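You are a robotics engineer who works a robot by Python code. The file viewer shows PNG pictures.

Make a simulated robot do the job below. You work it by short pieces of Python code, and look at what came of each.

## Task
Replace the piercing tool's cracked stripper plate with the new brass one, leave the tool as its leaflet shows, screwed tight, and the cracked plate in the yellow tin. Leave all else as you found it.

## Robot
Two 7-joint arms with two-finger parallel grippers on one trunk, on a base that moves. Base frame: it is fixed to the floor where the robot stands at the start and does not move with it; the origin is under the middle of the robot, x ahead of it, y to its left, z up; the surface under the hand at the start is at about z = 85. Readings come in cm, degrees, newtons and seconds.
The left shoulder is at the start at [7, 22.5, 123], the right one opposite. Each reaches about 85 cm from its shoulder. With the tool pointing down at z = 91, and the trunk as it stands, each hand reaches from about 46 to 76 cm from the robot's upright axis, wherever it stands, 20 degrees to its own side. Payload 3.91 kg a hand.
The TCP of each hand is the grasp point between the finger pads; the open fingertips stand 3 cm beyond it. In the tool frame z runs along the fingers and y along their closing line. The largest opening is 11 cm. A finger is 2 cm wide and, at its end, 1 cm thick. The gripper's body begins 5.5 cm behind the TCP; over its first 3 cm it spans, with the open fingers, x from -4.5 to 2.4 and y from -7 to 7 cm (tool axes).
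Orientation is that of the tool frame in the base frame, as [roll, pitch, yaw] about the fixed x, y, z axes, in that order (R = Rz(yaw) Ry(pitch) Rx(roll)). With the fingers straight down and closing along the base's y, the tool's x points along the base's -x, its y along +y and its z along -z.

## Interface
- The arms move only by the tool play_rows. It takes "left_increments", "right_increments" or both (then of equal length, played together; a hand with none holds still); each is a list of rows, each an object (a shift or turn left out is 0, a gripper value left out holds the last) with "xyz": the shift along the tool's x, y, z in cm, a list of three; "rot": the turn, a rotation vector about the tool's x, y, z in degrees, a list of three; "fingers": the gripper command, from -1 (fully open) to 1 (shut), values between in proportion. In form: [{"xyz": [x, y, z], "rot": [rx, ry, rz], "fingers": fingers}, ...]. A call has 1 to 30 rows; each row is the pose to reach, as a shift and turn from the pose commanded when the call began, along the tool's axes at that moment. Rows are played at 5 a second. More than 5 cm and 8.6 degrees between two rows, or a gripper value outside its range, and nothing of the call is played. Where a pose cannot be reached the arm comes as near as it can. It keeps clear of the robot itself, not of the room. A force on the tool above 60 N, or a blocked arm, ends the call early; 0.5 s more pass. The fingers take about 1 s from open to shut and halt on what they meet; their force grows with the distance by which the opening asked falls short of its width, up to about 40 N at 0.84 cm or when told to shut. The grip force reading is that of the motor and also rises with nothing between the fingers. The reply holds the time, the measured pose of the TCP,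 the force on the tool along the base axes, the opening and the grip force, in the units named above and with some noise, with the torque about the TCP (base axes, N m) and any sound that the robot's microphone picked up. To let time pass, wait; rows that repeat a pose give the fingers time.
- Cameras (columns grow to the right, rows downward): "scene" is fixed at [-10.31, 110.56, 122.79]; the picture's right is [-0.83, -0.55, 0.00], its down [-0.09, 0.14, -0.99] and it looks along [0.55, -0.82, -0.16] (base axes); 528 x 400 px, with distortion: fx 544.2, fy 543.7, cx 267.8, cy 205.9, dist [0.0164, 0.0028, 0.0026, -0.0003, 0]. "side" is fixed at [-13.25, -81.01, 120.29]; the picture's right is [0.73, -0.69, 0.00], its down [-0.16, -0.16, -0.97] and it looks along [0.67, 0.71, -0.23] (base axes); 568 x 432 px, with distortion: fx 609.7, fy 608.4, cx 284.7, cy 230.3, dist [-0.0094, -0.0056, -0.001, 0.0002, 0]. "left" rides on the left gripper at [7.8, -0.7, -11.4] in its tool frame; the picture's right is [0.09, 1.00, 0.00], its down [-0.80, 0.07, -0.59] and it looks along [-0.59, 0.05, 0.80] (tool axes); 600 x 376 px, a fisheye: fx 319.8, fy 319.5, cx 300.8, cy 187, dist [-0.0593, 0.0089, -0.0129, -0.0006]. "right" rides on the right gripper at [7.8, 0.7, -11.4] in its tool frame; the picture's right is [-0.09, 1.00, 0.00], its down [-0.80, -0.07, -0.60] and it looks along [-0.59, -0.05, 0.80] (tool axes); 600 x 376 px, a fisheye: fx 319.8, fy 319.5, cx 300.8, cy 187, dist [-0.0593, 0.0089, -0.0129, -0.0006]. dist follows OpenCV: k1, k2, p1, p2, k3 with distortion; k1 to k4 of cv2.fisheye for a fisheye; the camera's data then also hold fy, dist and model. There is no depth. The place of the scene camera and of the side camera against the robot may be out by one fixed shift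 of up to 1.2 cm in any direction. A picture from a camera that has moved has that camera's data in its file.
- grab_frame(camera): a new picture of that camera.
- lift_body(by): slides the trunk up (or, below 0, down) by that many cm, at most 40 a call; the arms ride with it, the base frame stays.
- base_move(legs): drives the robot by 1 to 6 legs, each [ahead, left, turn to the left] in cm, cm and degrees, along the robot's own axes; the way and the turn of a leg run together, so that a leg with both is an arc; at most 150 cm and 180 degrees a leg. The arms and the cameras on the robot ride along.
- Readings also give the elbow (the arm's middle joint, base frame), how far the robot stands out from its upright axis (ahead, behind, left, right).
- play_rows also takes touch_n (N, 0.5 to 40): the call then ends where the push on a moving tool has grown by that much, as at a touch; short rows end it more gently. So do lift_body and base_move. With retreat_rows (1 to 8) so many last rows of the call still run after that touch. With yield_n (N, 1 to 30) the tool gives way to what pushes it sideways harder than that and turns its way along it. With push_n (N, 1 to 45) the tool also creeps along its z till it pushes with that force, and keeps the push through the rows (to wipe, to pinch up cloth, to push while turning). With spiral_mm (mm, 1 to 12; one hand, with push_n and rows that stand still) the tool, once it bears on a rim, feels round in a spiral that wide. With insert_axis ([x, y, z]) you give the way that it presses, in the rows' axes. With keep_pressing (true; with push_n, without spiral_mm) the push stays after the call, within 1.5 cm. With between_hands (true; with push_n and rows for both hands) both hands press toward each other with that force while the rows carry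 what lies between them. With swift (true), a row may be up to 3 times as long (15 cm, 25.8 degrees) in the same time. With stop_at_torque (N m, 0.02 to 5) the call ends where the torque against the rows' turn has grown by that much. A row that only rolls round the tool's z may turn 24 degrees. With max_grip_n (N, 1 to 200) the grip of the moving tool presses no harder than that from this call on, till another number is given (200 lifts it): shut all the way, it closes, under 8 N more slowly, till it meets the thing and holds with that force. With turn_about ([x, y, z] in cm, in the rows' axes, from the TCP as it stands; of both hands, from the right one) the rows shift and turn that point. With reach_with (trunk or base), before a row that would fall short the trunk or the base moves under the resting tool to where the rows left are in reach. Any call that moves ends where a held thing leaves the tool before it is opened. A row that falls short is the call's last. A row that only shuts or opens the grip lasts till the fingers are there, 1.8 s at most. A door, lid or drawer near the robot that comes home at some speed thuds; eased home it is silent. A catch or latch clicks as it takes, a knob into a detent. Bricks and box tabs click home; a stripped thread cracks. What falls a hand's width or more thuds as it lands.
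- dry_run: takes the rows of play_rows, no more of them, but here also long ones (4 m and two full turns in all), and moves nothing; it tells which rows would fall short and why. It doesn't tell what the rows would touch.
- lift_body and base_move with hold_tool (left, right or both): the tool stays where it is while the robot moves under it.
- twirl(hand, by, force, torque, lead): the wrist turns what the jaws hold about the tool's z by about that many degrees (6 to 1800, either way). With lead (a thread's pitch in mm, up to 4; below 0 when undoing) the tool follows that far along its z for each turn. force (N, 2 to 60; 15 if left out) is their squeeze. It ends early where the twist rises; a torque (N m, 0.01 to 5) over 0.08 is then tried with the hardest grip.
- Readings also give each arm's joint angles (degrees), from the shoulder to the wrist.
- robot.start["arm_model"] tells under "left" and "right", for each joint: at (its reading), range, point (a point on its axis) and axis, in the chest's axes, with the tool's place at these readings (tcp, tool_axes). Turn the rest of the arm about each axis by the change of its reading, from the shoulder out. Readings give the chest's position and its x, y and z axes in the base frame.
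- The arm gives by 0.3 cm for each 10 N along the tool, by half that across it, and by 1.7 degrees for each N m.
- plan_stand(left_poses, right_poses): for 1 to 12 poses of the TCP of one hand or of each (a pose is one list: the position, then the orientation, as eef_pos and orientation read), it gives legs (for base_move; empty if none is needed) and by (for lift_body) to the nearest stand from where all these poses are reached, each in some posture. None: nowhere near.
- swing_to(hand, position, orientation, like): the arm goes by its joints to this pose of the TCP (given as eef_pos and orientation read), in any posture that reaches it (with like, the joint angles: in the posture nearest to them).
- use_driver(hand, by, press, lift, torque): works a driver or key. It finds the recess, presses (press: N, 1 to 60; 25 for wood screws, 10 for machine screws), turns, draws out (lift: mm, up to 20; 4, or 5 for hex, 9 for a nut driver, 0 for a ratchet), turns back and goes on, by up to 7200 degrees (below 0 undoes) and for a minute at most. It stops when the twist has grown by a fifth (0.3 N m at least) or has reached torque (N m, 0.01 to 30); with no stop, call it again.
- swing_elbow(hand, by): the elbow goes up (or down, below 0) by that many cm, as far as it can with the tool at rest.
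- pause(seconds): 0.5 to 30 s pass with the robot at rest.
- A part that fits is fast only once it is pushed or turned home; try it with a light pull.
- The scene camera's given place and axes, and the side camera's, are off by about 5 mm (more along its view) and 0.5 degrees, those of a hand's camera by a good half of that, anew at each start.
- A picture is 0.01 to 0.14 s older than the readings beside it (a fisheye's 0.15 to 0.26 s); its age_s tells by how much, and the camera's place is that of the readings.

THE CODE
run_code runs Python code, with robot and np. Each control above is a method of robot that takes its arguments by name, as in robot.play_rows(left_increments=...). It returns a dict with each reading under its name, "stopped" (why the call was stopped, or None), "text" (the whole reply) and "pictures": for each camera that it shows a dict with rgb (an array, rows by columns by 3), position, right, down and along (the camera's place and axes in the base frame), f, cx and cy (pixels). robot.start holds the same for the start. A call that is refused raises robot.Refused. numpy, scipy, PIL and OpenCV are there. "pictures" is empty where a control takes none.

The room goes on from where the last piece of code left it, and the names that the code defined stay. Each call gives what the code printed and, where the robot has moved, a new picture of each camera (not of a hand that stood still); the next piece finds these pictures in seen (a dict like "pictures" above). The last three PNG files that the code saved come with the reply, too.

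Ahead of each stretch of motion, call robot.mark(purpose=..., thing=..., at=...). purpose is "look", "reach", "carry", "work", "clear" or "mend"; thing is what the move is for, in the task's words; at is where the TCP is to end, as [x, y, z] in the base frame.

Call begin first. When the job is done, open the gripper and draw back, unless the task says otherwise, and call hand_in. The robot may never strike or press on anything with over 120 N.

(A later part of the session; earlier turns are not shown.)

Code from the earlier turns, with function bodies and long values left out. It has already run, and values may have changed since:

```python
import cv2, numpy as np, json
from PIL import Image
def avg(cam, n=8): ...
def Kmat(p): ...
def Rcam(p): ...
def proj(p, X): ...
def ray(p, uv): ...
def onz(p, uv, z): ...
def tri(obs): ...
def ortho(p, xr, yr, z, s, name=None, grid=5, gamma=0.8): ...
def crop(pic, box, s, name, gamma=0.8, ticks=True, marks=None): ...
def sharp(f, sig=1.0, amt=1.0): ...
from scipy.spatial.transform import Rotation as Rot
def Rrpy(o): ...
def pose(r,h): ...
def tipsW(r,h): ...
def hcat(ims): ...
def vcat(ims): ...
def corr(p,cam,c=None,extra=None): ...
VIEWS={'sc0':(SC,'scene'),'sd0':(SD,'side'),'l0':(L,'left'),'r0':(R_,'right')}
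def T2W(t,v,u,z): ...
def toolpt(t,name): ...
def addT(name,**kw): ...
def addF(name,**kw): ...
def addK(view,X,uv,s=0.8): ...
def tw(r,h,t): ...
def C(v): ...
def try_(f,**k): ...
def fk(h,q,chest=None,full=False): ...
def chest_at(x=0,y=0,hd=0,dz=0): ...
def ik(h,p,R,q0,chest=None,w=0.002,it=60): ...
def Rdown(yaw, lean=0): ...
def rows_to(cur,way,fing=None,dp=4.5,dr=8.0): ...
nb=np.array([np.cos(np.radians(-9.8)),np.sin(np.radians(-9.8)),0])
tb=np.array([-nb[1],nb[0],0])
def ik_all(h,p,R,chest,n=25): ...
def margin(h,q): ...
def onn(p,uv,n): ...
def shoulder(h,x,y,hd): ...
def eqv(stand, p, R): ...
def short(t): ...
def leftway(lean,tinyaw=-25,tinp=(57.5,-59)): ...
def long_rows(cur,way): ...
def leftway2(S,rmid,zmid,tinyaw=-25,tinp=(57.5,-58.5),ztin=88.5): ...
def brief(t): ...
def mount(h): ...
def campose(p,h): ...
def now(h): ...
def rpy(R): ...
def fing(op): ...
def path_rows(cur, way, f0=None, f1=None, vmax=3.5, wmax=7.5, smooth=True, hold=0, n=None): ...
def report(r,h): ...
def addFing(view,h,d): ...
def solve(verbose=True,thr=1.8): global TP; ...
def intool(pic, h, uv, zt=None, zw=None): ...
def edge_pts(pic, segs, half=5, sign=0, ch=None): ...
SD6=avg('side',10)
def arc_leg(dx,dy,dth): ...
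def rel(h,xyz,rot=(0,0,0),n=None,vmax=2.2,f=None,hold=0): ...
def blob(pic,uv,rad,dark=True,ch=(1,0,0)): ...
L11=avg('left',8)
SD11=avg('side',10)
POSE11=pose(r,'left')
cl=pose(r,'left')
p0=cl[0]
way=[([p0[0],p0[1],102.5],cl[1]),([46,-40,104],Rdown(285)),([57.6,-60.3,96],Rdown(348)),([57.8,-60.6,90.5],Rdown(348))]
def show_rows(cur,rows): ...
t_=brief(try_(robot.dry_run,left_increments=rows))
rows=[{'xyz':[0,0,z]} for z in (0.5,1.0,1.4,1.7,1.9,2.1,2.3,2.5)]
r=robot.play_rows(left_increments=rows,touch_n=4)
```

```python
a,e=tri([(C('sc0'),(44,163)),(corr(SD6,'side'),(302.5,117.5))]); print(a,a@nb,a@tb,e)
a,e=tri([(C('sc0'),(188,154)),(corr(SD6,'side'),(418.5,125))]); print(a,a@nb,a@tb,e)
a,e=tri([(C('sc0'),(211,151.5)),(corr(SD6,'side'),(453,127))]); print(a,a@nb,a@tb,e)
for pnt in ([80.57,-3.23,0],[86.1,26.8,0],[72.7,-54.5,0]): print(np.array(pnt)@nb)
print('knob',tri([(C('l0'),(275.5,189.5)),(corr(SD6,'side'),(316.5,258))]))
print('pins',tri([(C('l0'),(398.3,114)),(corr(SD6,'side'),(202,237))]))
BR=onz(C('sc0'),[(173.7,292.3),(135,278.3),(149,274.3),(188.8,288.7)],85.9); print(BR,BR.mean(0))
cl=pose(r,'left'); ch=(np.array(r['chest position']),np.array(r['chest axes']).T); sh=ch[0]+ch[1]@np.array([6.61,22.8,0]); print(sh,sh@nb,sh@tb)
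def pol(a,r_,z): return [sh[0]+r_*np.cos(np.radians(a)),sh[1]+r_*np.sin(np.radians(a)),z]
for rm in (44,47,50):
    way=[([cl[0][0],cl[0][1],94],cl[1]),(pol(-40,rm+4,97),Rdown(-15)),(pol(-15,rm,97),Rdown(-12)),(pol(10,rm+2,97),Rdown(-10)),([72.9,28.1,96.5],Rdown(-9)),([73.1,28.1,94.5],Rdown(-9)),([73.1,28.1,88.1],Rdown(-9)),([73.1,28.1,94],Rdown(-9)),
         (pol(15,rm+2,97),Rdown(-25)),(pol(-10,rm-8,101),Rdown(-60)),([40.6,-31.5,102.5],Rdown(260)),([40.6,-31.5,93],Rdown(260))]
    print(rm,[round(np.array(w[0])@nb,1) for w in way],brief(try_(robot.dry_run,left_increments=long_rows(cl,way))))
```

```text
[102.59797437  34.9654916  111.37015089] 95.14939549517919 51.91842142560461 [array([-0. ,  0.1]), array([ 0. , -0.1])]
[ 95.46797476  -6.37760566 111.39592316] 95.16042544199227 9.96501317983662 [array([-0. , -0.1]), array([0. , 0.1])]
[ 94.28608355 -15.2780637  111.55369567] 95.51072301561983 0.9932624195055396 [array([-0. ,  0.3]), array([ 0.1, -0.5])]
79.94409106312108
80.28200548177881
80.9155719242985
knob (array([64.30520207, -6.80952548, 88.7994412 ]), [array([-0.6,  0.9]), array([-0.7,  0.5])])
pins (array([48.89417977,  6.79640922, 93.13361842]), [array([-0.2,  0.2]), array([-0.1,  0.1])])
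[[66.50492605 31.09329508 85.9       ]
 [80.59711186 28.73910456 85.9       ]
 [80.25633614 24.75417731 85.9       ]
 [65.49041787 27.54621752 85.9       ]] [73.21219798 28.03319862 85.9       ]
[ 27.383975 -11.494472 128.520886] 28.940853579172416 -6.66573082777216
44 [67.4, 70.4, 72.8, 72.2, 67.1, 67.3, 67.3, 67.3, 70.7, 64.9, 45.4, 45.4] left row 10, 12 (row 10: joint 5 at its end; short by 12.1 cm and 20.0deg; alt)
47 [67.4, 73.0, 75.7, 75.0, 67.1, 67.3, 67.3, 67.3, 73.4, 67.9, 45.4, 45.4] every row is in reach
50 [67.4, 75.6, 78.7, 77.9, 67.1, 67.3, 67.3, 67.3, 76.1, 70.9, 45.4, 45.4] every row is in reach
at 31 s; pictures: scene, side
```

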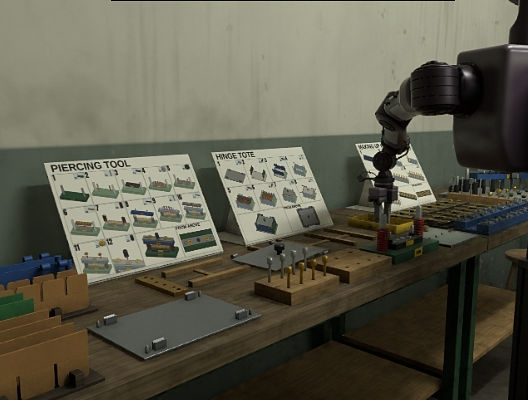

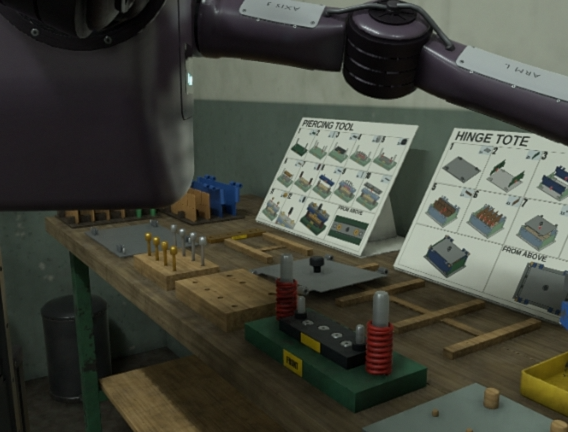

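```python
f64=fing(6.4)
robot.mark(purpose='clear',thing='cracked stripper plate',at=[57.8,-60.8,94])
def NT(n,t,z): return n*nb+t*tb+np.array([0,0,z])
way=[([cl[0][0],cl[0][1],94.5],cl[1]),(NT(70,-36,97.5),Rdown(-12)),(NT(72.5,-6,97.5),Rdown(-11)),(NT(70.5,24,97.5),Rdown(-10)),([73.0,27.3,96.3],Rdown(-9)),([73.2,28.0,94.7],Rdown(-9))]
rows=path_rows(cl,way,vmax=4.4,wmax=7.4,f1=f64)
t_=brief(try_(robot.dry_run,left_increments=rows)); print(len(rows),t_); assert 'every row' in t_
r=robot.play_rows(left_increments=[{'fingers':f64}]); report(r,'left')
assert r['left_opening']>6
robot.mark(purpose='reach',thing='new brass stripper plate',at=[73.2,28.0,88.1])
r=robot.play_rows(left_increments=rows); report(r,'left'); r14=r
L14=avg('left',8); SD14=avg('side',8); SC14=avg('scene',8)
crop(L14,(200,0,400,235),5,'a.png',gamma=0.7)
```

```text
24 every row is in reach
stopped: None | t 31.9 | cam tcp [ 57.84 -60.91  88.97] [-179.9     0.12  -12.04] | read [57.84, -60.84, 88.91] [-179.9, 0.2, -12.1]
  F [-0.5, 0.3, 0.5] T [0.04, -0.01, -0.01] open 6.38 grip 0.1 q [83.1, -14.3, -126.2, 25.3, -66.9, 27.3, -18.0]
   ["left joints allow a turn about the tool's z of: [170.0, -40.0]"]
stopped: None | t 37.8 | cam tcp [72.92 28.28 94.87] [179.71  -0.2   -8.96] | read [72.79, 28.19, 94.72] [179.7, -0.2, -9.0]
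  F [0.9, 1.1, -0.3] T [-0.03, 0.03, 0.01] open 6.38 grip 0.2 q [79.1, 78.6, -131.7, 19.0, -64.0, 47.9, -109.5]
   ["left joints allow a turn about the tool's z of: [60.0, -280.0]"]
at 38 s; pictures: scene, left, side, a.png
```

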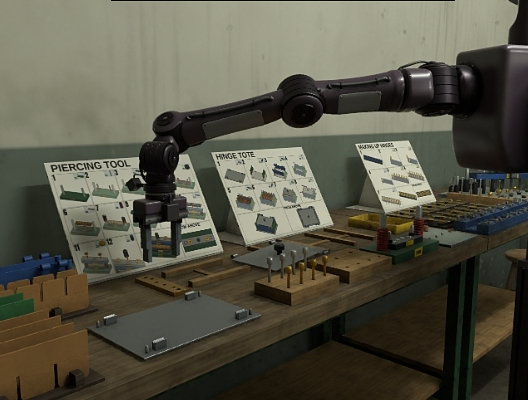

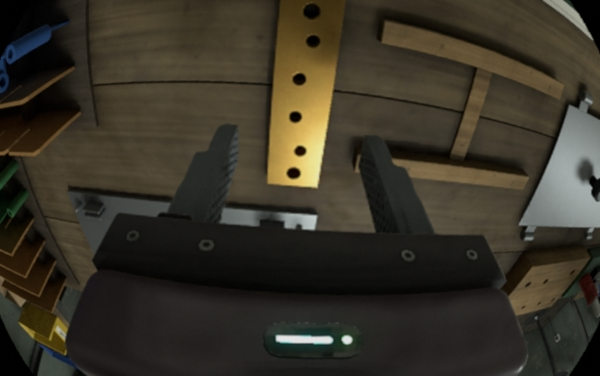

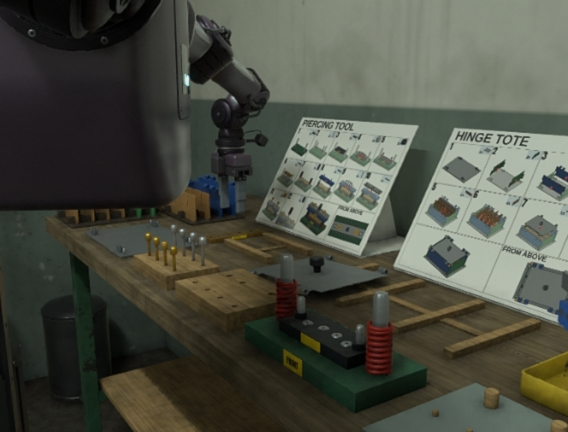

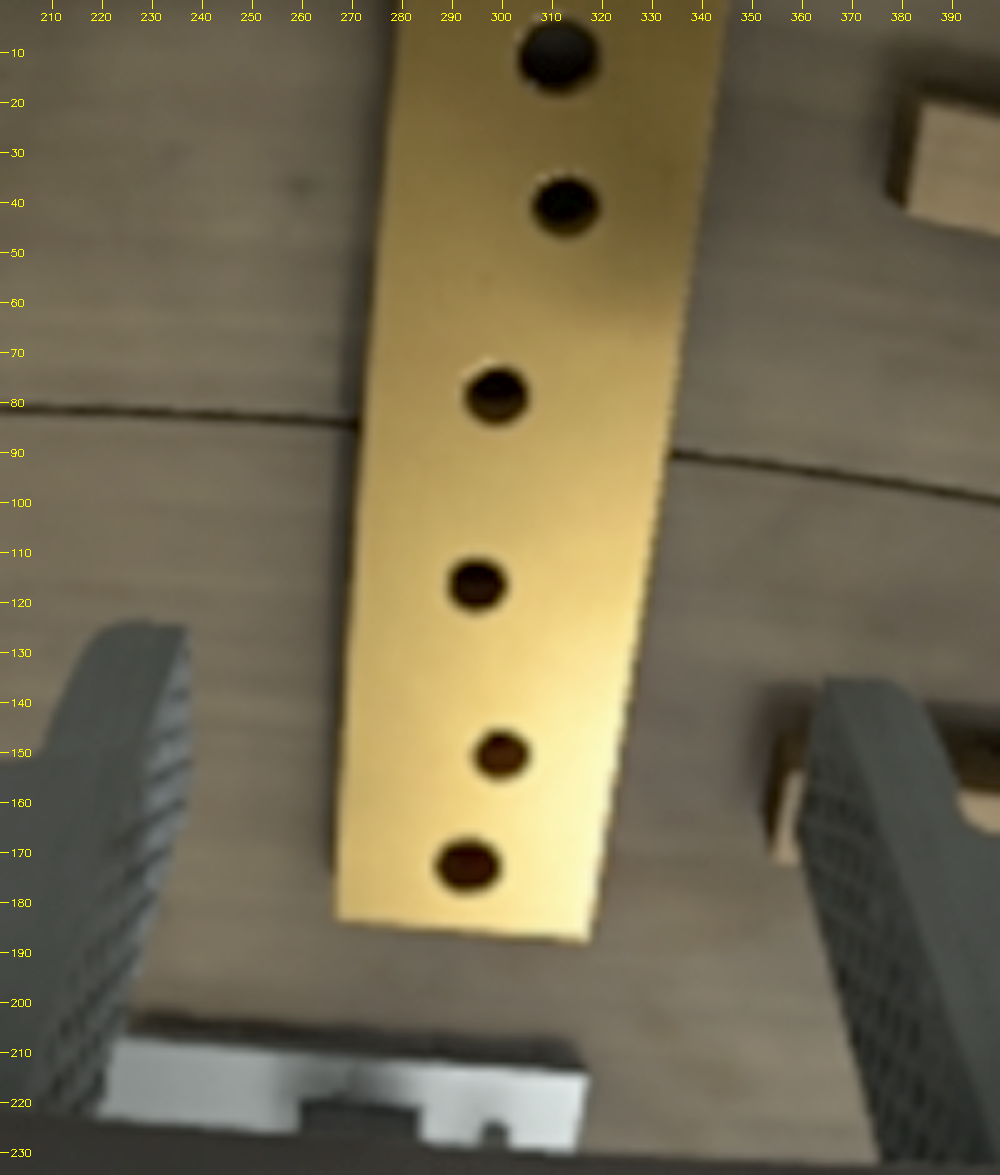

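```python
H14=np.array([blob(L14,uv,rr)[0] for uv,rr in(((311.3,10.7),8),((313,40.8),6.5),((299,78.5),6),((295,116.5),6),((300,150.5),5.5),((293.3,172.7),6))]); print(H14)
p,R=pose(r,'left'); print('down in tool',R.T@[0,0,-1])
def plane_pts(pic,h,uv,zt,nrm):
    q=corr(pic,h); p,R=campose(pic,h); d=ray(q,uv)@R; o=(q['position']-p)@R
    s=((np.array([0,0,zt])-o)@nrm)/(d@nrm); return o+d*s[:,None]
nrm=R.T@np.array([0,0,-1.])
for zt in (8.65,8.8,8.95):
    X=plane_pts(L14,'left',H14,zt,nrm); c=plane_pts(L14,'left',[(266.7,183.3),(317.7,187.7)],zt,nrm)
    print(zt,X[:,:2].round(3).tolist(),'dowel span',round(X[0,0]-X[5,0],3),'h span',round(X[1,0]-X[4,0],3),'corner',c[:,:2].round(3).tolist())
VIEWS['l14']=(L14,'left')
# fingertips and plate in the fixed cameras
tp=p+np.array([[1,-3.19,3],[-1,-3.19,3],[1,3.19,3],[-1,3.19,3],[1,-4.1,3],[-1,-4.1,3]])@R.T
crop(SC14,(125,235,205,305),12,'a.png',gamma=0.6,marks=proj(corr(SC14,'scene'),tp))
print(brief(try_(robot.dry_run,left_increments=rel('left',[0.5,0.1,6.9]))))
```

```text
[[311.46153021  10.91795934]
 [312.82741981  40.76221888]
 [298.92157077  78.74320034]
 [294.87408952 116.46889539]
 [299.75244376 150.50979308]
 [293.10174168 172.72687825]]
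down in tool [-0.00349065 -0.00523593  0.9999802 ]
8.65 [[6.455, 0.143], [4.493, 0.416], [1.849, -0.218], [-0.878, -0.26], [-3.522, 0.299], [-5.479, -0.033]] dowel span 11.934 h span 8.015 corner [[-6.619, -1.988], [-6.72, 1.971]]
8.8 [[6.444, 0.15], [4.467, 0.424], [1.803, -0.215], [-0.945, -0.257], [-3.609, 0.306], [-5.581, -0.028]] dowel span 12.024 h span 8.076 corner [[-6.729, -1.998], [-6.83, 1.991]]
8.95 [[6.433, 0.156], [4.441, 0.432], [1.757, -0.211], [-1.011, -0.254], [-3.695, 0.314], [-5.682, -0.023]] dowel span 12.114 h span 8.136 corner [[-6.839, -2.008], [-6.941, 2.011]]
every row is in reach
at 38 s; pictures: scene, side, a.png
```

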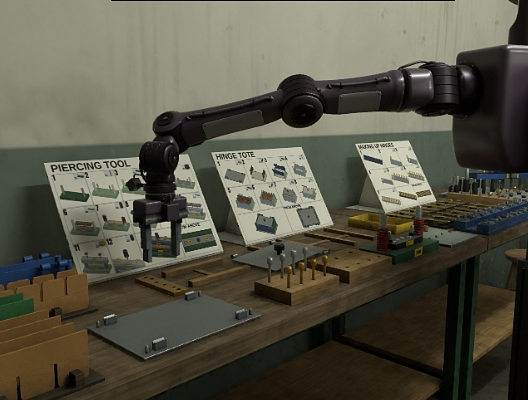

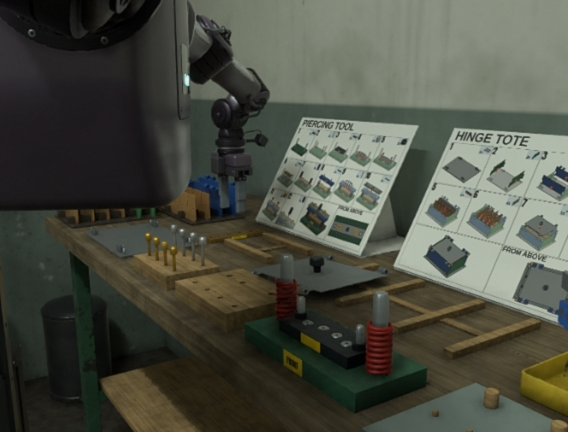

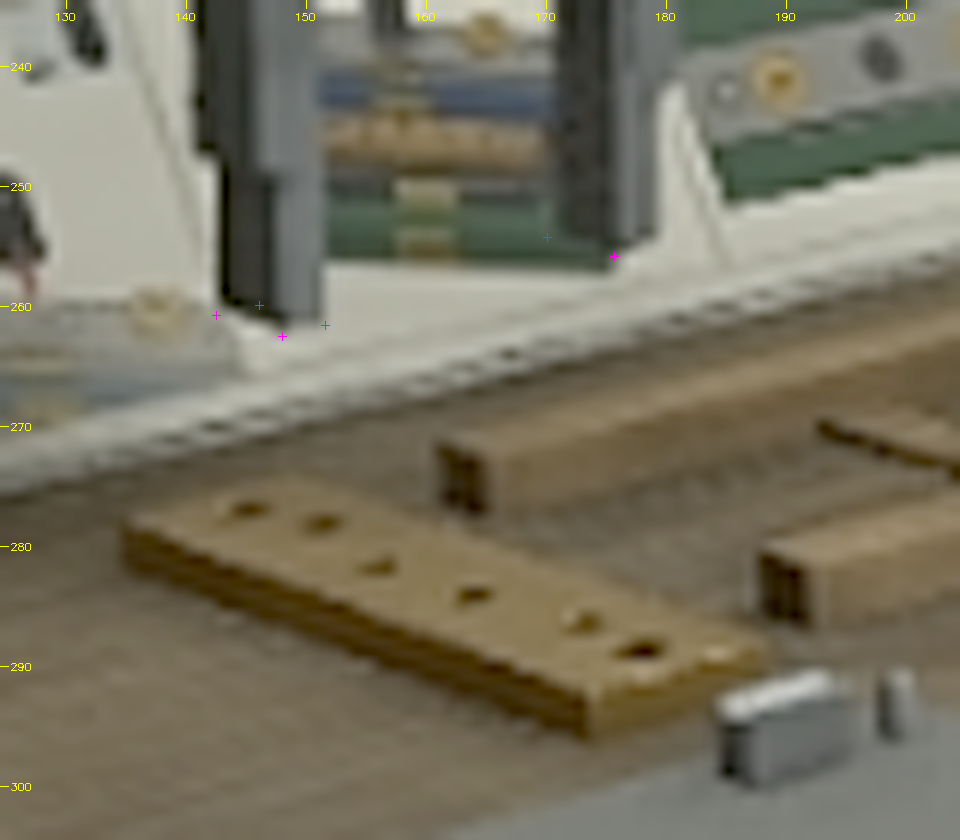

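```python
r=robot.play_rows(left_increments=rel('left',[0.47,0.07,6.6],[0.3,-0.2,0.85],vmax=1.8)); report(r,'left'); r15=r
L15=avg('left',8); SC15=avg('scene',8)
crop(L15,(200,0,400,235),5,'a.png',gamma=0.7)
crop(SC15,(125,235,205,305),12,'b.png',gamma=0.6)
```

```text
stopped: None | t 39.4 | cam tcp [73.43 27.97 88.27] [-179.83    0.09   -9.87] | read [73.31, 28.09, 88.23] [-179.8, 0.3, -9.9]
  F [0.3, -0.1, 0.0] T [0.04, 0.02, 0.0] open 6.38 grip 0.1 q [55.4, 73.8, -124.3, 17.8, -40.8, 55.3, -89.1]
   ["left joints allow a turn about the tool's z of: [90.0, -260.0]"]
at 39 s; pictures: scene, left, side, a.png, b.png
```

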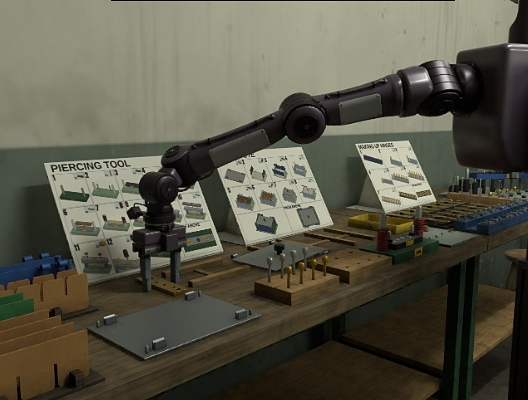

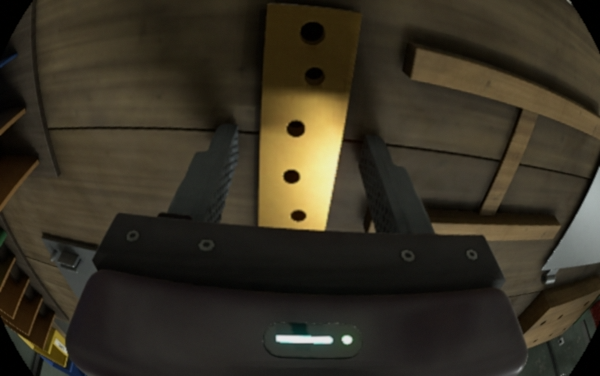

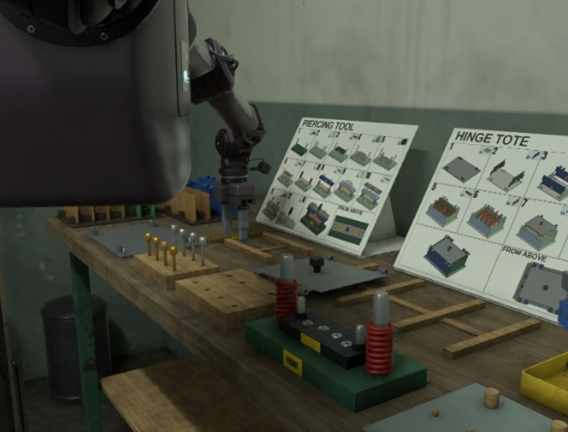

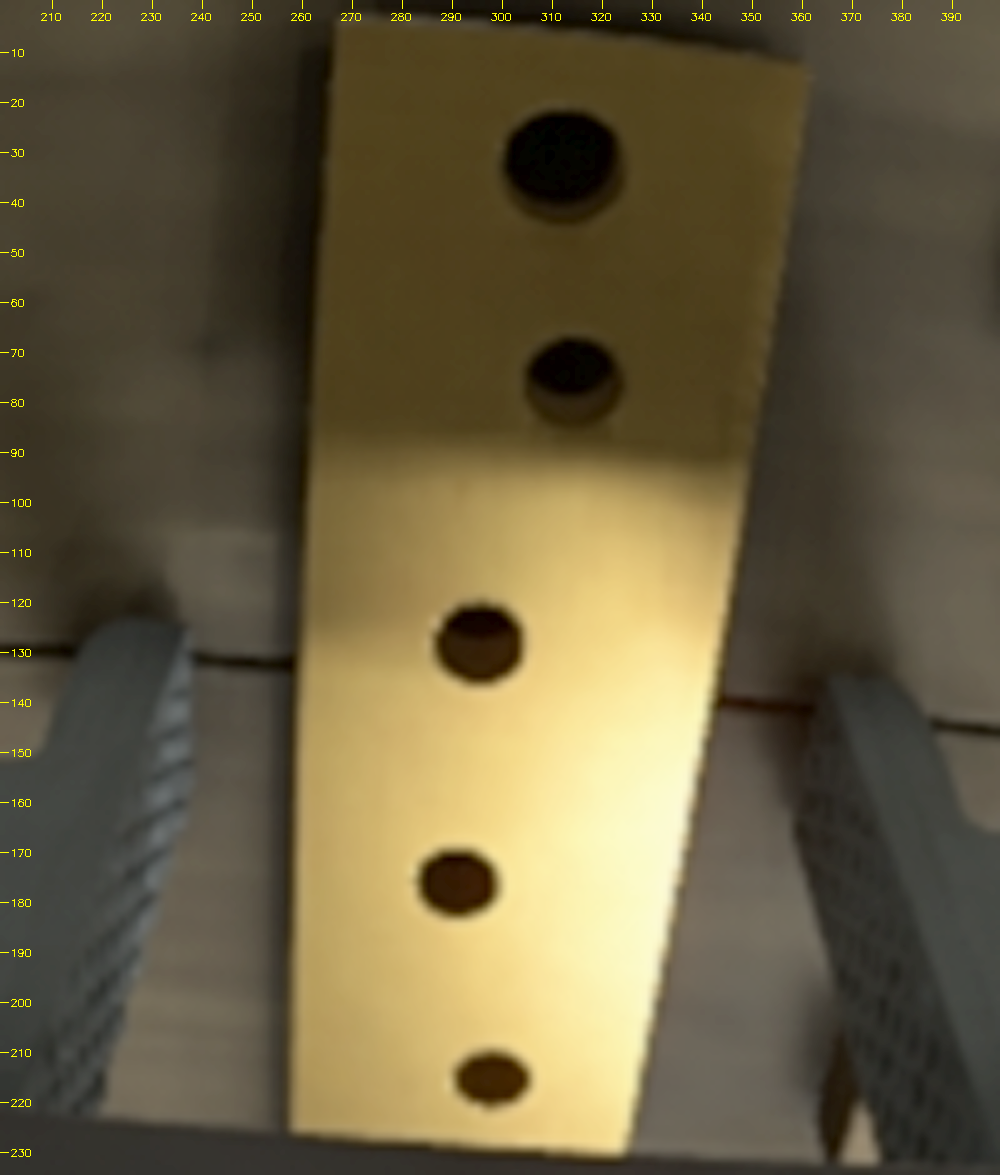

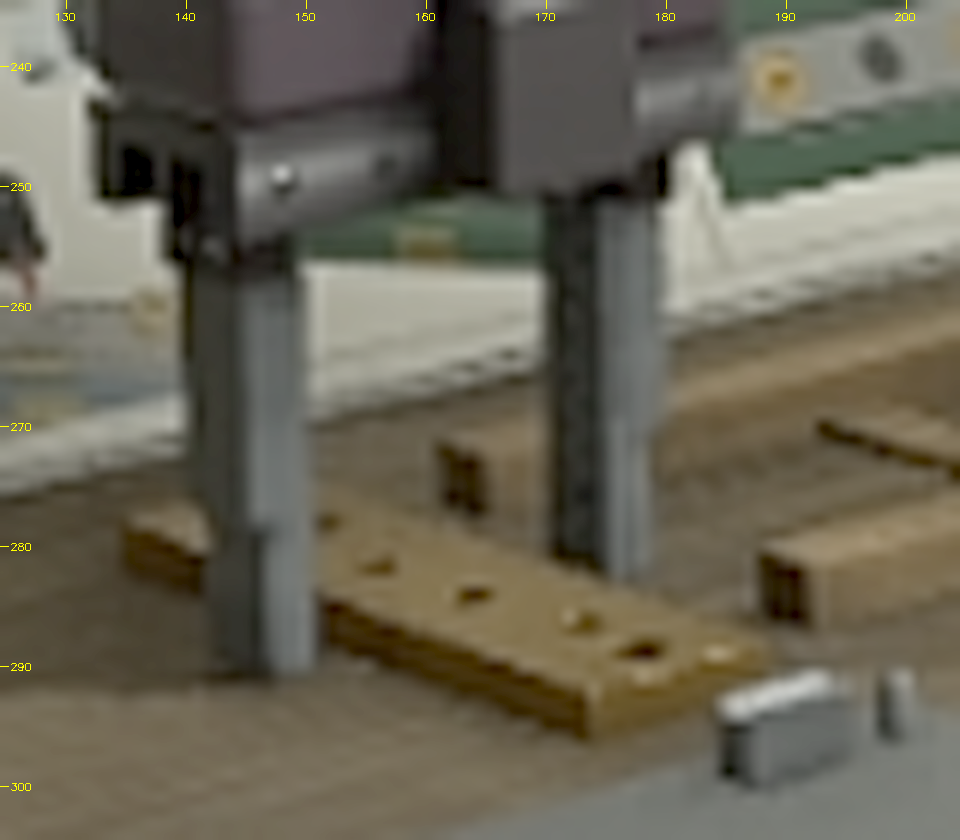

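```python
r=robot.play_rows(left_increments=[{'fingers':1}]); report(r,'left'); r16=r
assert 3.7<r['left_opening']<4.2
L16=avg('left',6)
cl=pose(r,'left'); P11,R11=POSE11; print(P11,rpy(R11))
Rg=Rdown(259.9)
for rm,zm in ((47,99),(49,99),(46,98),(44,98)):
    way=[([cl[0][0],cl[0][1],93.5],cl[1]),(pol(17,rm+3,zm-1),Rdown(-25)),(pol(-10,rm-7,102),Rdown(-60)),([P11[0]+0.4,P11[1]+0.2,102.6],Rg),([P11[0],P11[1],97.3],Rg)]
    rows=path_rows(cl,way,vmax=4.0,wmax=7.0)
    print(rm,zm,len(rows),brief(try_(robot.dry_run,left_increments=rows)))
```

```text
stopped: None | t 41.2 | cam tcp [73.43 28.03 88.29] [-179.76    0.24   -9.89] | read [73.46, 28.15, 88.12] [-179.7, 0.3, -9.9]
  F [0.0, -0.9, -0.8] T [0.04, 0.23, 0.02] open 3.96 grip 39.8 q [55.0, 73.5, -124.7, 17.2, -40.3, 55.9, -88.6]
   ["left joints allow a turn about the tool's z of: [90.0, -260.0]"]
[ 40.61 -31.52  95.53] [-180.    -0.2 -100.1]
47 99 24 every row is in reach
49 99 24 every row is in reach
46 98 23 every row is in reach
44 98 23 left row 11 (row 11: joint 5 at its end; short by 0.6 cm and 1.0deg; alt)
at 41 s; pictures: scene, left, side
```

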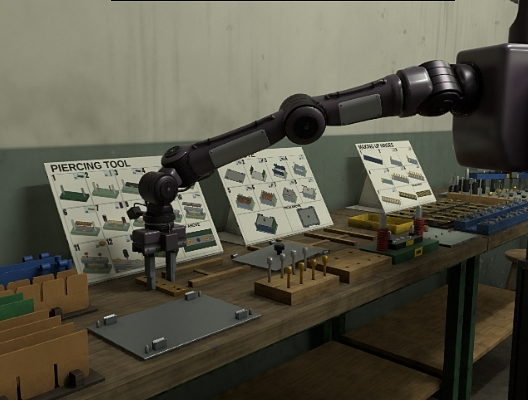

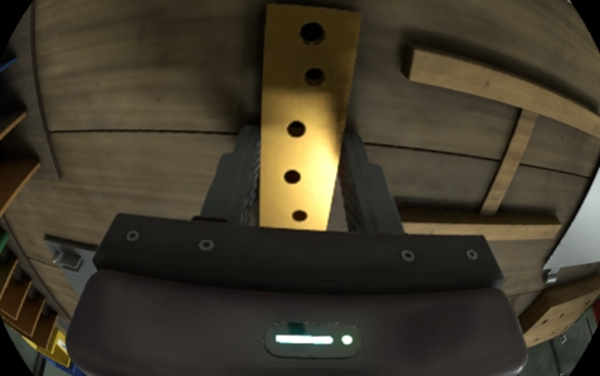

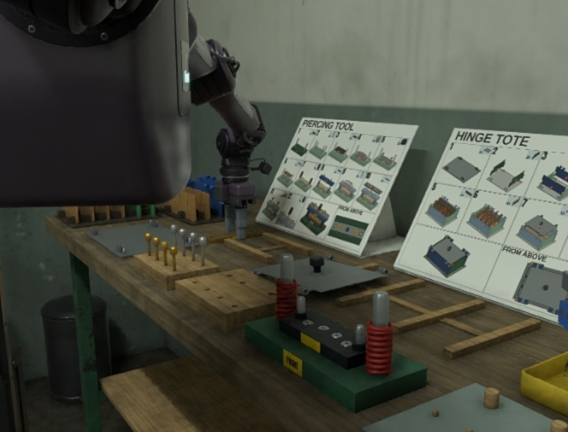

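```python
way=[([cl[0][0],cl[0][1],93.5],cl[1]),(pol(17,50,98),Rdown(-25)),(pol(-10,40,102.3),Rdown(-60)),([P11[0]+1.5,P11[1]+0.3,103.3],Rdown(261)),([P11[0],P11[1],102],Rg),([P11[0],P11[1],98.3],Rg)]
rows=path_rows(cl,way,vmax=3.7,wmax=7.0)
show_rows(cl,rows[-8:])
t_=brief(try_(robot.dry_run,left_increments=rows)); print(len(rows),t_); assert 'every row' in t_
robot.mark(purpose='carry',thing='new brass stripper plate',at=[40.6,-31.55,93.0])
r=robot.play_rows(left_increments=rows); report(r,'left'); r17=r
L17=avg('left',8); SD17=avg('side',10); SC17=avg('scene',10)
crop(L17,(180,0,420,235),4,'a.png',gamma=0.6)
crop(SD17,(260,220,410,390),6,'b.png',gamma=0.5)
```

```text
[ 58.  -23.  102.7] -73.86 None
[ 54.8 -24.7 102.8] -79.0 None
[ 51.5 -26.3 102.9] -84.14 None
[ 48.3 -28.  103.1] -89.28 None
[ 45.  -29.7 103.2] -94.4 None
[ 42.  -31.1 102.7] -98.72 None
[ 40.7 -31.5  99.9] -100.05 None
[ 40.6 -31.5  98.3] -100.1 None
25 every row is in reach
stopped: stopped in row 7 (left hand): the held thing left the tool; the commanded pose is now the measured one | t 42.9 | cam tcp [74.25 16.61 95.82] [-179.56   -0.23  -16.65] | read [74.22, 16.76, 95.74] [-179.5, -0.2, -16.7]
  F [0.4, -0.2, -0.8] T [-0.02, -0.01, -0.01] open 0.0 grip 29.6 q [93.9, 91.6, -109.1, 53.3, -77.1, 8.7, -107.4]
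   ["left joints allow a turn about the tool's z of: [60.0, -280.0]", 'stopped in row 7 (left hand): the held thing left the tool; the commanded pose is now the measured one']
at 43 s; pictures: scene, left, side, a.png, b.png
```

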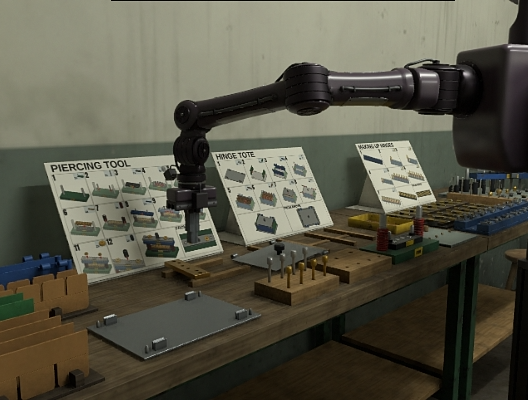

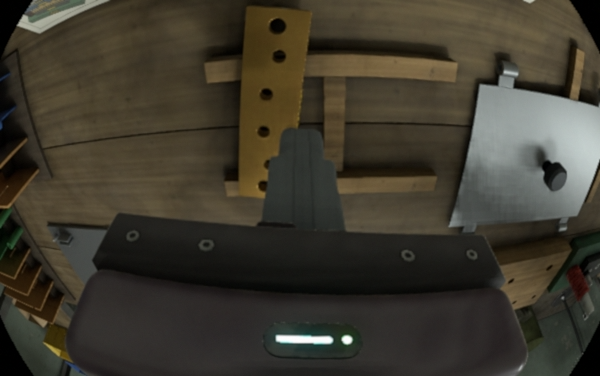

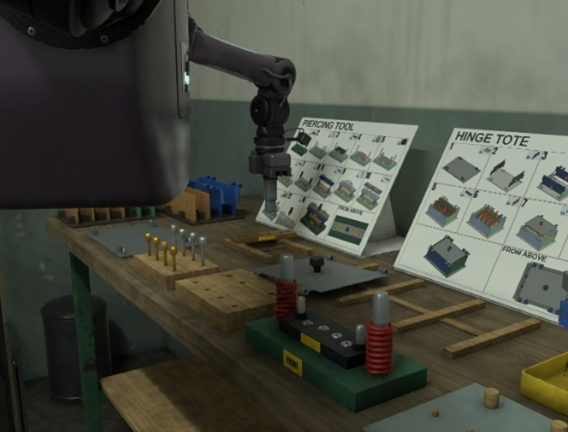

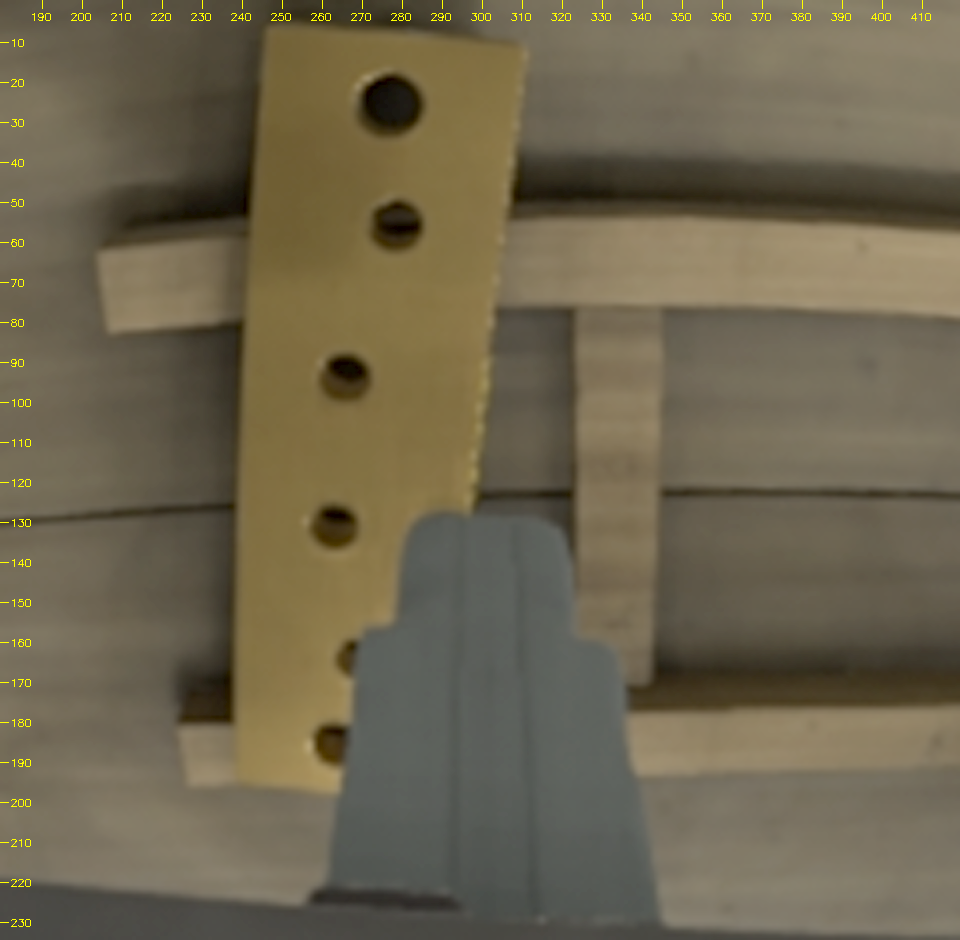

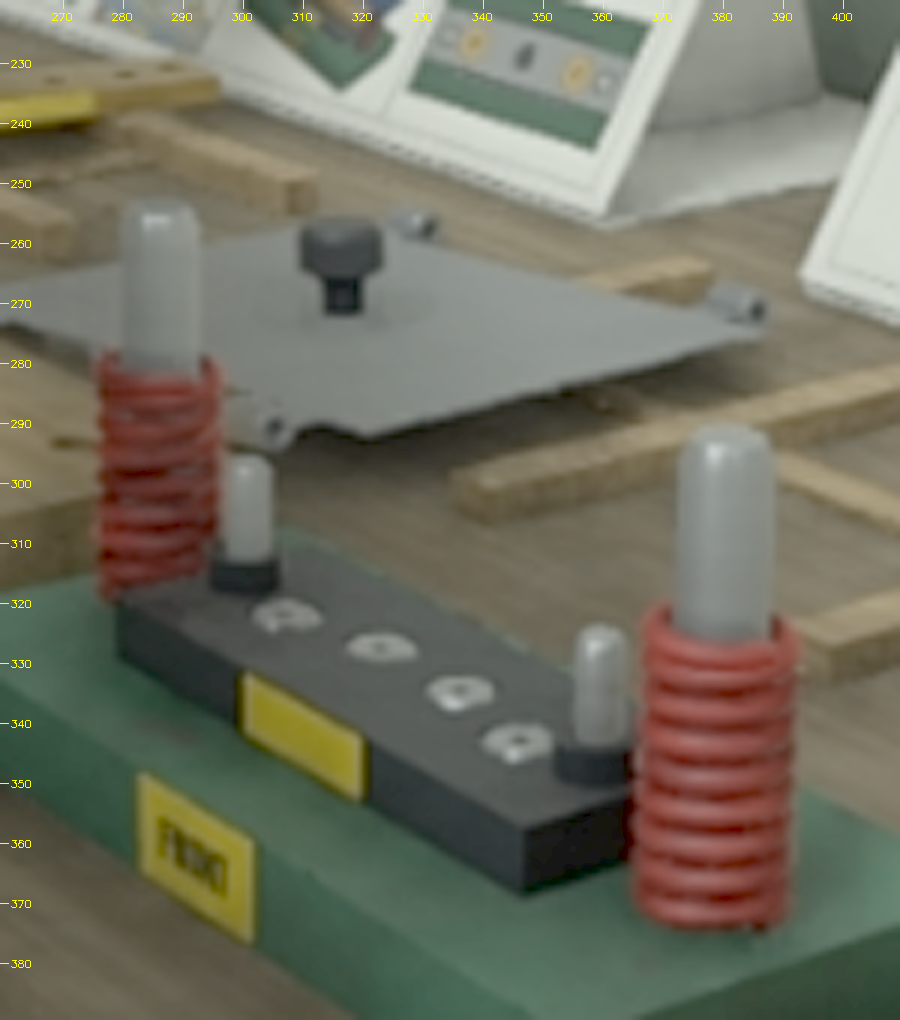

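```python
print(r['text'])
a=crop(SC14,(150,235,270,305),8,None,gamma=0.6); b=crop(SC17,(150,235,270,305),8,None,gamma=0.6)
Image.fromarray(vcat([a,b])).save('a.png')
a=crop(SD6,(205,220,325,270),8,None,gamma=0.6); b=crop(SD17,(205,220,325,270),8,None,gamma=0.6)
Image.fromarray(vcat([a,b])).save('b.png')
H17=np.array([blob(L17,uv,rr)[0] for uv,rr in(((277,25.3),8),((278.7,55.7),6.5),((265.7,93.7),6),((263.3,131),5.7))]); print(H17)
p,R=pose(r,'left'); nrm=R.T@np.array([0,0,-1.]); print(nrm)
for zt in (8.4,8.6,8.8):
    X=plane_pts(L17,'left',H17,zt,nrm); c=plane_pts(L17,'left',[(246,6),(311.3,10.5),(238.5,195)],zt,nrm)
    print(zt,X[:,:2].round(3).tolist(),'span',round(X[0,0]-X[3,0],3),'corner',c[:,:2].round(3).tolist(),'len',np.linalg.norm(c[0]-c[2]).round(3))
print('cross bar',plane_pts(L17,'left',[(323.5,80),(345,80),(323.5,125),(343,168)],10.1,nrm).round(2))
print('rails',plane_pts(L17,'left',[(206.5,82.5),(323,76),(224,180),(340,177)],9.5,nrm).round(2))
a=crop(L11,(200,100,400,235),5,None,gamma=0.5); b=crop(L16,(200,100,400,235),5,None,gamma=0.5)
Image.fromarray(vcat([a,b])).save('c.png')
```

```text
time: 42.9
left_eef_pos: [74.22, 16.76, 95.74]
left_orientation: [-179.5, -0.2, -16.7]
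left_ft_force: [0.4, -0.2, -0.8]
left_torque: [-0.02, -0.01, -0.01]
left_opening: 0.0
left_grip_force: 29.6
left_joint angles: [93.9, 91.6, -109.1, 53.3, -77.1, 8.7, -107.4]
left_elbow: [46.09, 12.5, 127.91]
right_eef_pos: [21.76, -74.29, 106.66]
right_orientation: [-180.0, -0.1, -136.6]
right_ft_force: [-0.7, 0.3, -26.4]
right_torque: [0.0, -0.01, -0.01]
right_opening: 4.57
right_grip_force: 40.3
right_joint angles: [-24.4, 132.1, 15.5, 122.6, -55.9, 23.2, 65.0]
right_elbow: [-4.75, -70.98, 146.64]
left joints allow a turn about the tool's z of: [60.0, -280.0]
trunk travel left (down, up): [-78.1, 15.9]
robot x, y, heading: [8.31, -24.65, -36.6]
stands out: [46.4, 26.5, 78.9, 52.4]
chest position: [8.58, -25.3, 128.56]
chest axes: [[0.8035, -0.5953, -0.0046], [0.5953, 0.8035, -0.0005], [0.004, -0.0023, 1.0]]
stopped in row 7 (left hand): the held thing left the tool; the commanded pose is now the measured one
[[277.12224008  25.94221721]
 [278.62546077  55.92220826]
 [265.97036462  94.00457113]
 [263.21307519 130.99514418]]
[-0.00349065  0.00872648  0.99995583]
8.4 [[5.331, -1.837], [3.363, -1.61], [0.708, -2.268], [-2.034, -2.35]] span 7.366 corner [[6.577, -3.811], [6.5, 0.12], [-7.801, -4.198]] len 14.382
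8.6 [[5.304, -1.849], [3.316, -1.619], [0.634, -2.284], [-2.136, -2.367]] span 7.441 corner [[6.563, -3.843], [6.485, 0.128], [-7.961, -4.234]] len 14.529
8.8 [[5.278, -1.86], [3.27, -1.628], [0.561, -2.3], [-2.238, -2.384]] span 7.516 corner [[6.549, -3.875], [6.471, 0.136], [-8.121, -4.269]] len 14.675
cross bar [[ 1.48  1.51 10.09]
 [ 1.65  3.   10.08]
 [-2.02  1.92 10.08]
 [-5.63  3.95 10.05]]
rails [[ 1.01 -6.59  9.56]
 [ 1.94  1.38  9.49]
 [-7.24 -5.56  9.52]
 [-6.11  3.72  9.45]]
at 43 s; pictures: a.png, b.png, c.png
```

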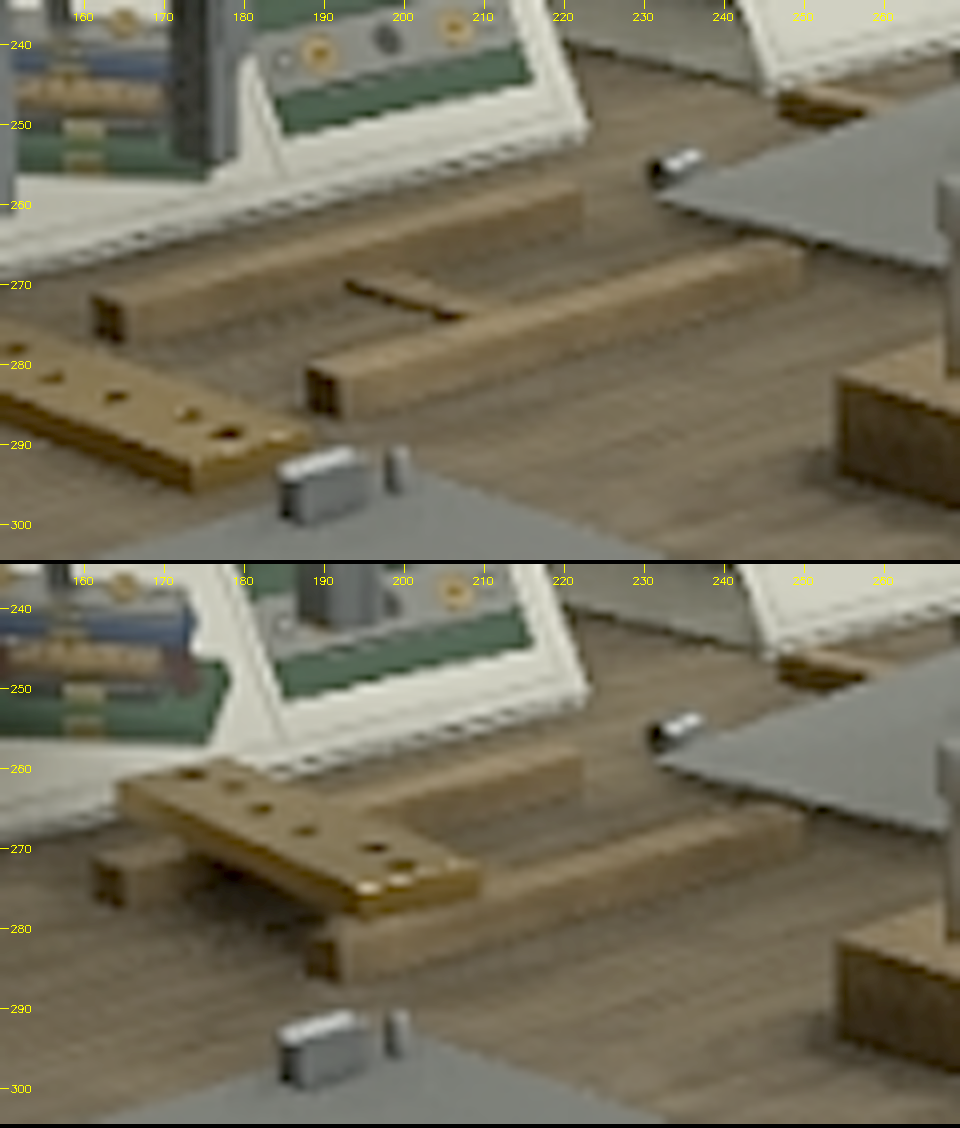

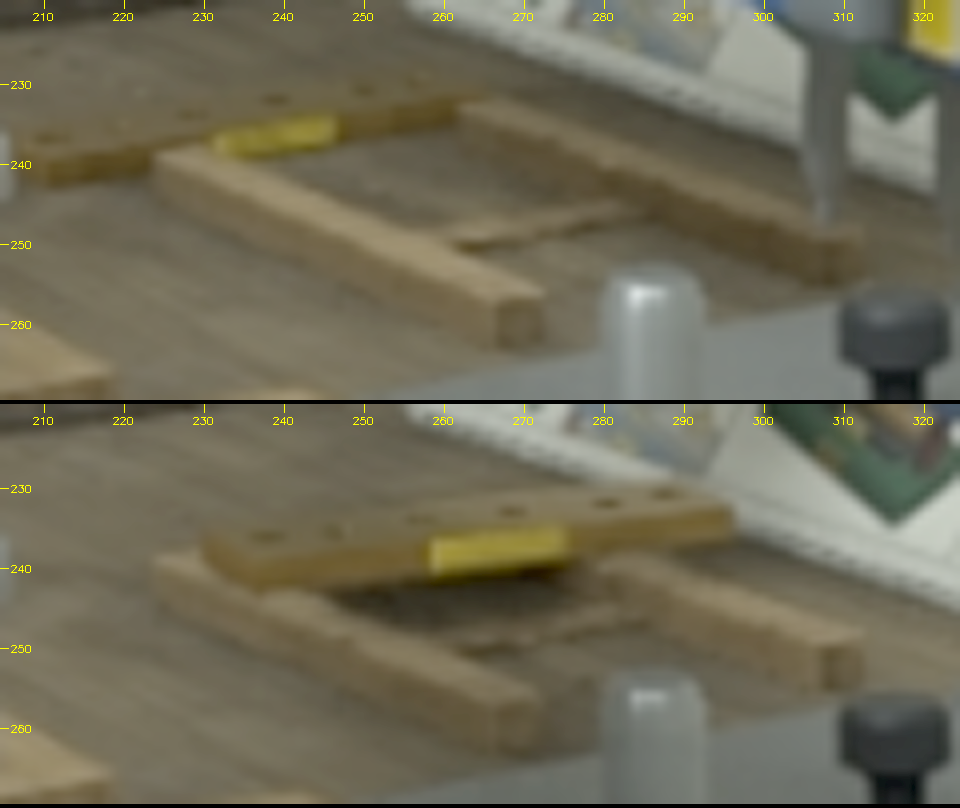

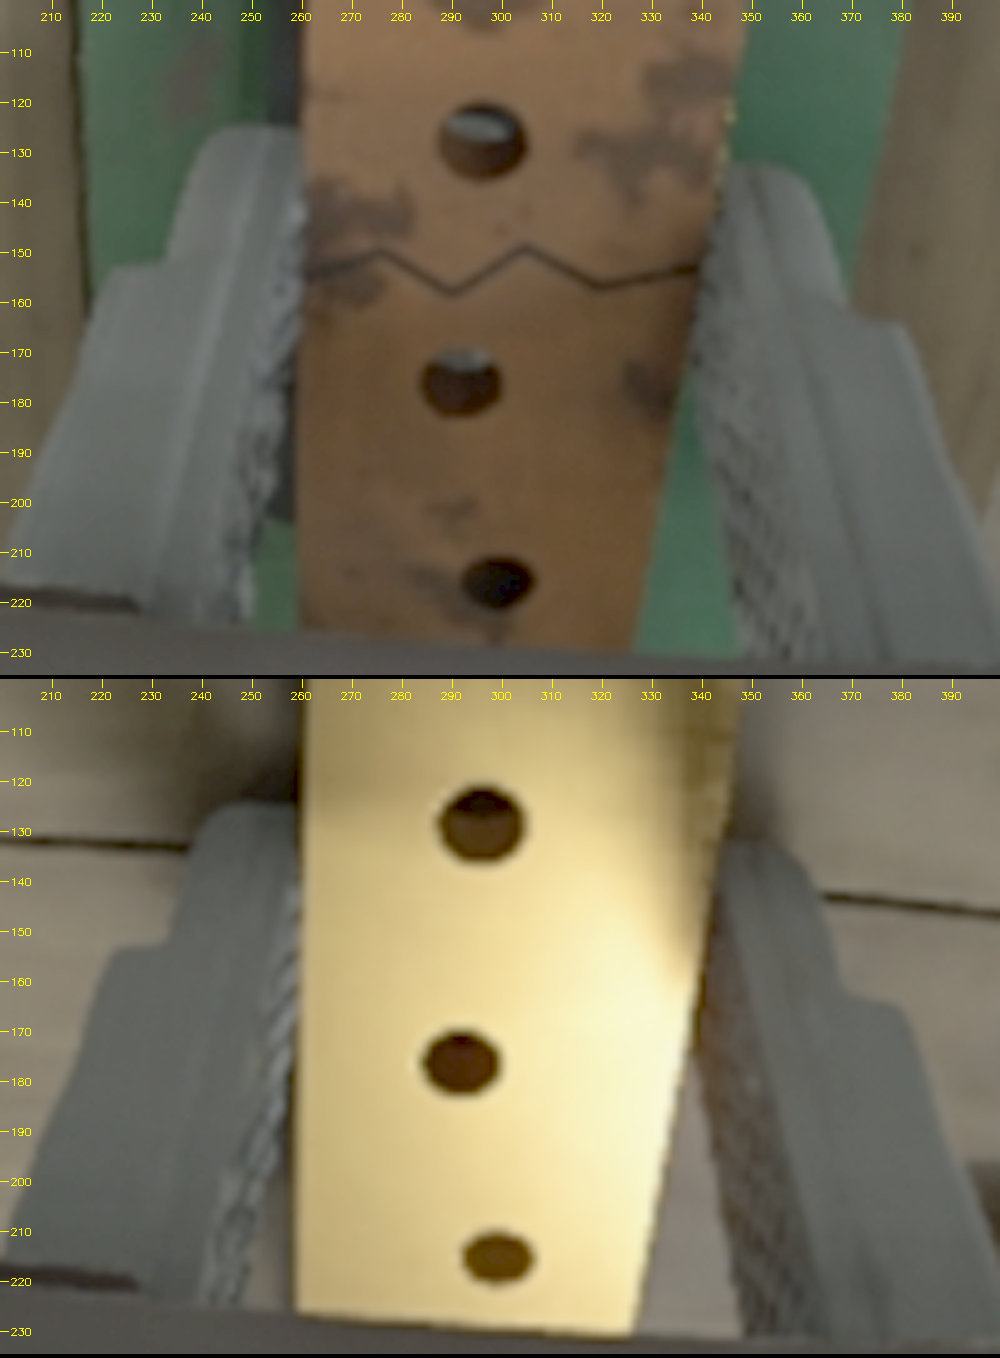

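```python
f58=fing(5.8)
I=(np.zeros(3),np.eye(3)); Rr=Rot.from_rotvec([-0.5,-0.2,1.55],degrees=True).as_matrix()
rows=path_rows(I,[(np.array([-0.6,-2.0,3.0]),Rr),(np.array([-0.655,-2.02,7.07]),Rr)],vmax=1.0,f1=f58)
print(len(rows),brief(try_(robot.dry_run,left_increments=rows)))
robot.mark(purpose='mend',thing='new brass stripper plate',at=[74.1,18.9,88.7])
r=robot.play_rows(left_increments=rows,touch_n=8); report(r,'left'); r18=r
L18=avg('left',8); SC18=avg('scene',8)
crop(L18,(200,0,400,235),5,'a.png',gamma=0.7)
crop(SC18,(150,235,230,305),12,'b.png',gamma=0.6)
```

```text
9 every row is in reach
stopped: None | t 46.8 | cam tcp [74.36 18.86 88.7 ] [-179.99   -0.02  -18.38] | read [74.28, 18.9, 88.48] [-179.9, -0.1, -18.4]
  F [0.3, 0.7, -0.4] T [0.04, 0.01, 0.01] open 5.83 grip 0.0 q [78.0, 83.8, -117.3, 44.6, -59.0, 25.8, -103.4]
   ["left joints allow a turn about the tool's z of: [70.0, -280.0]"]
at 47 s; pictures: scene, left, side, a.png, b.png
```

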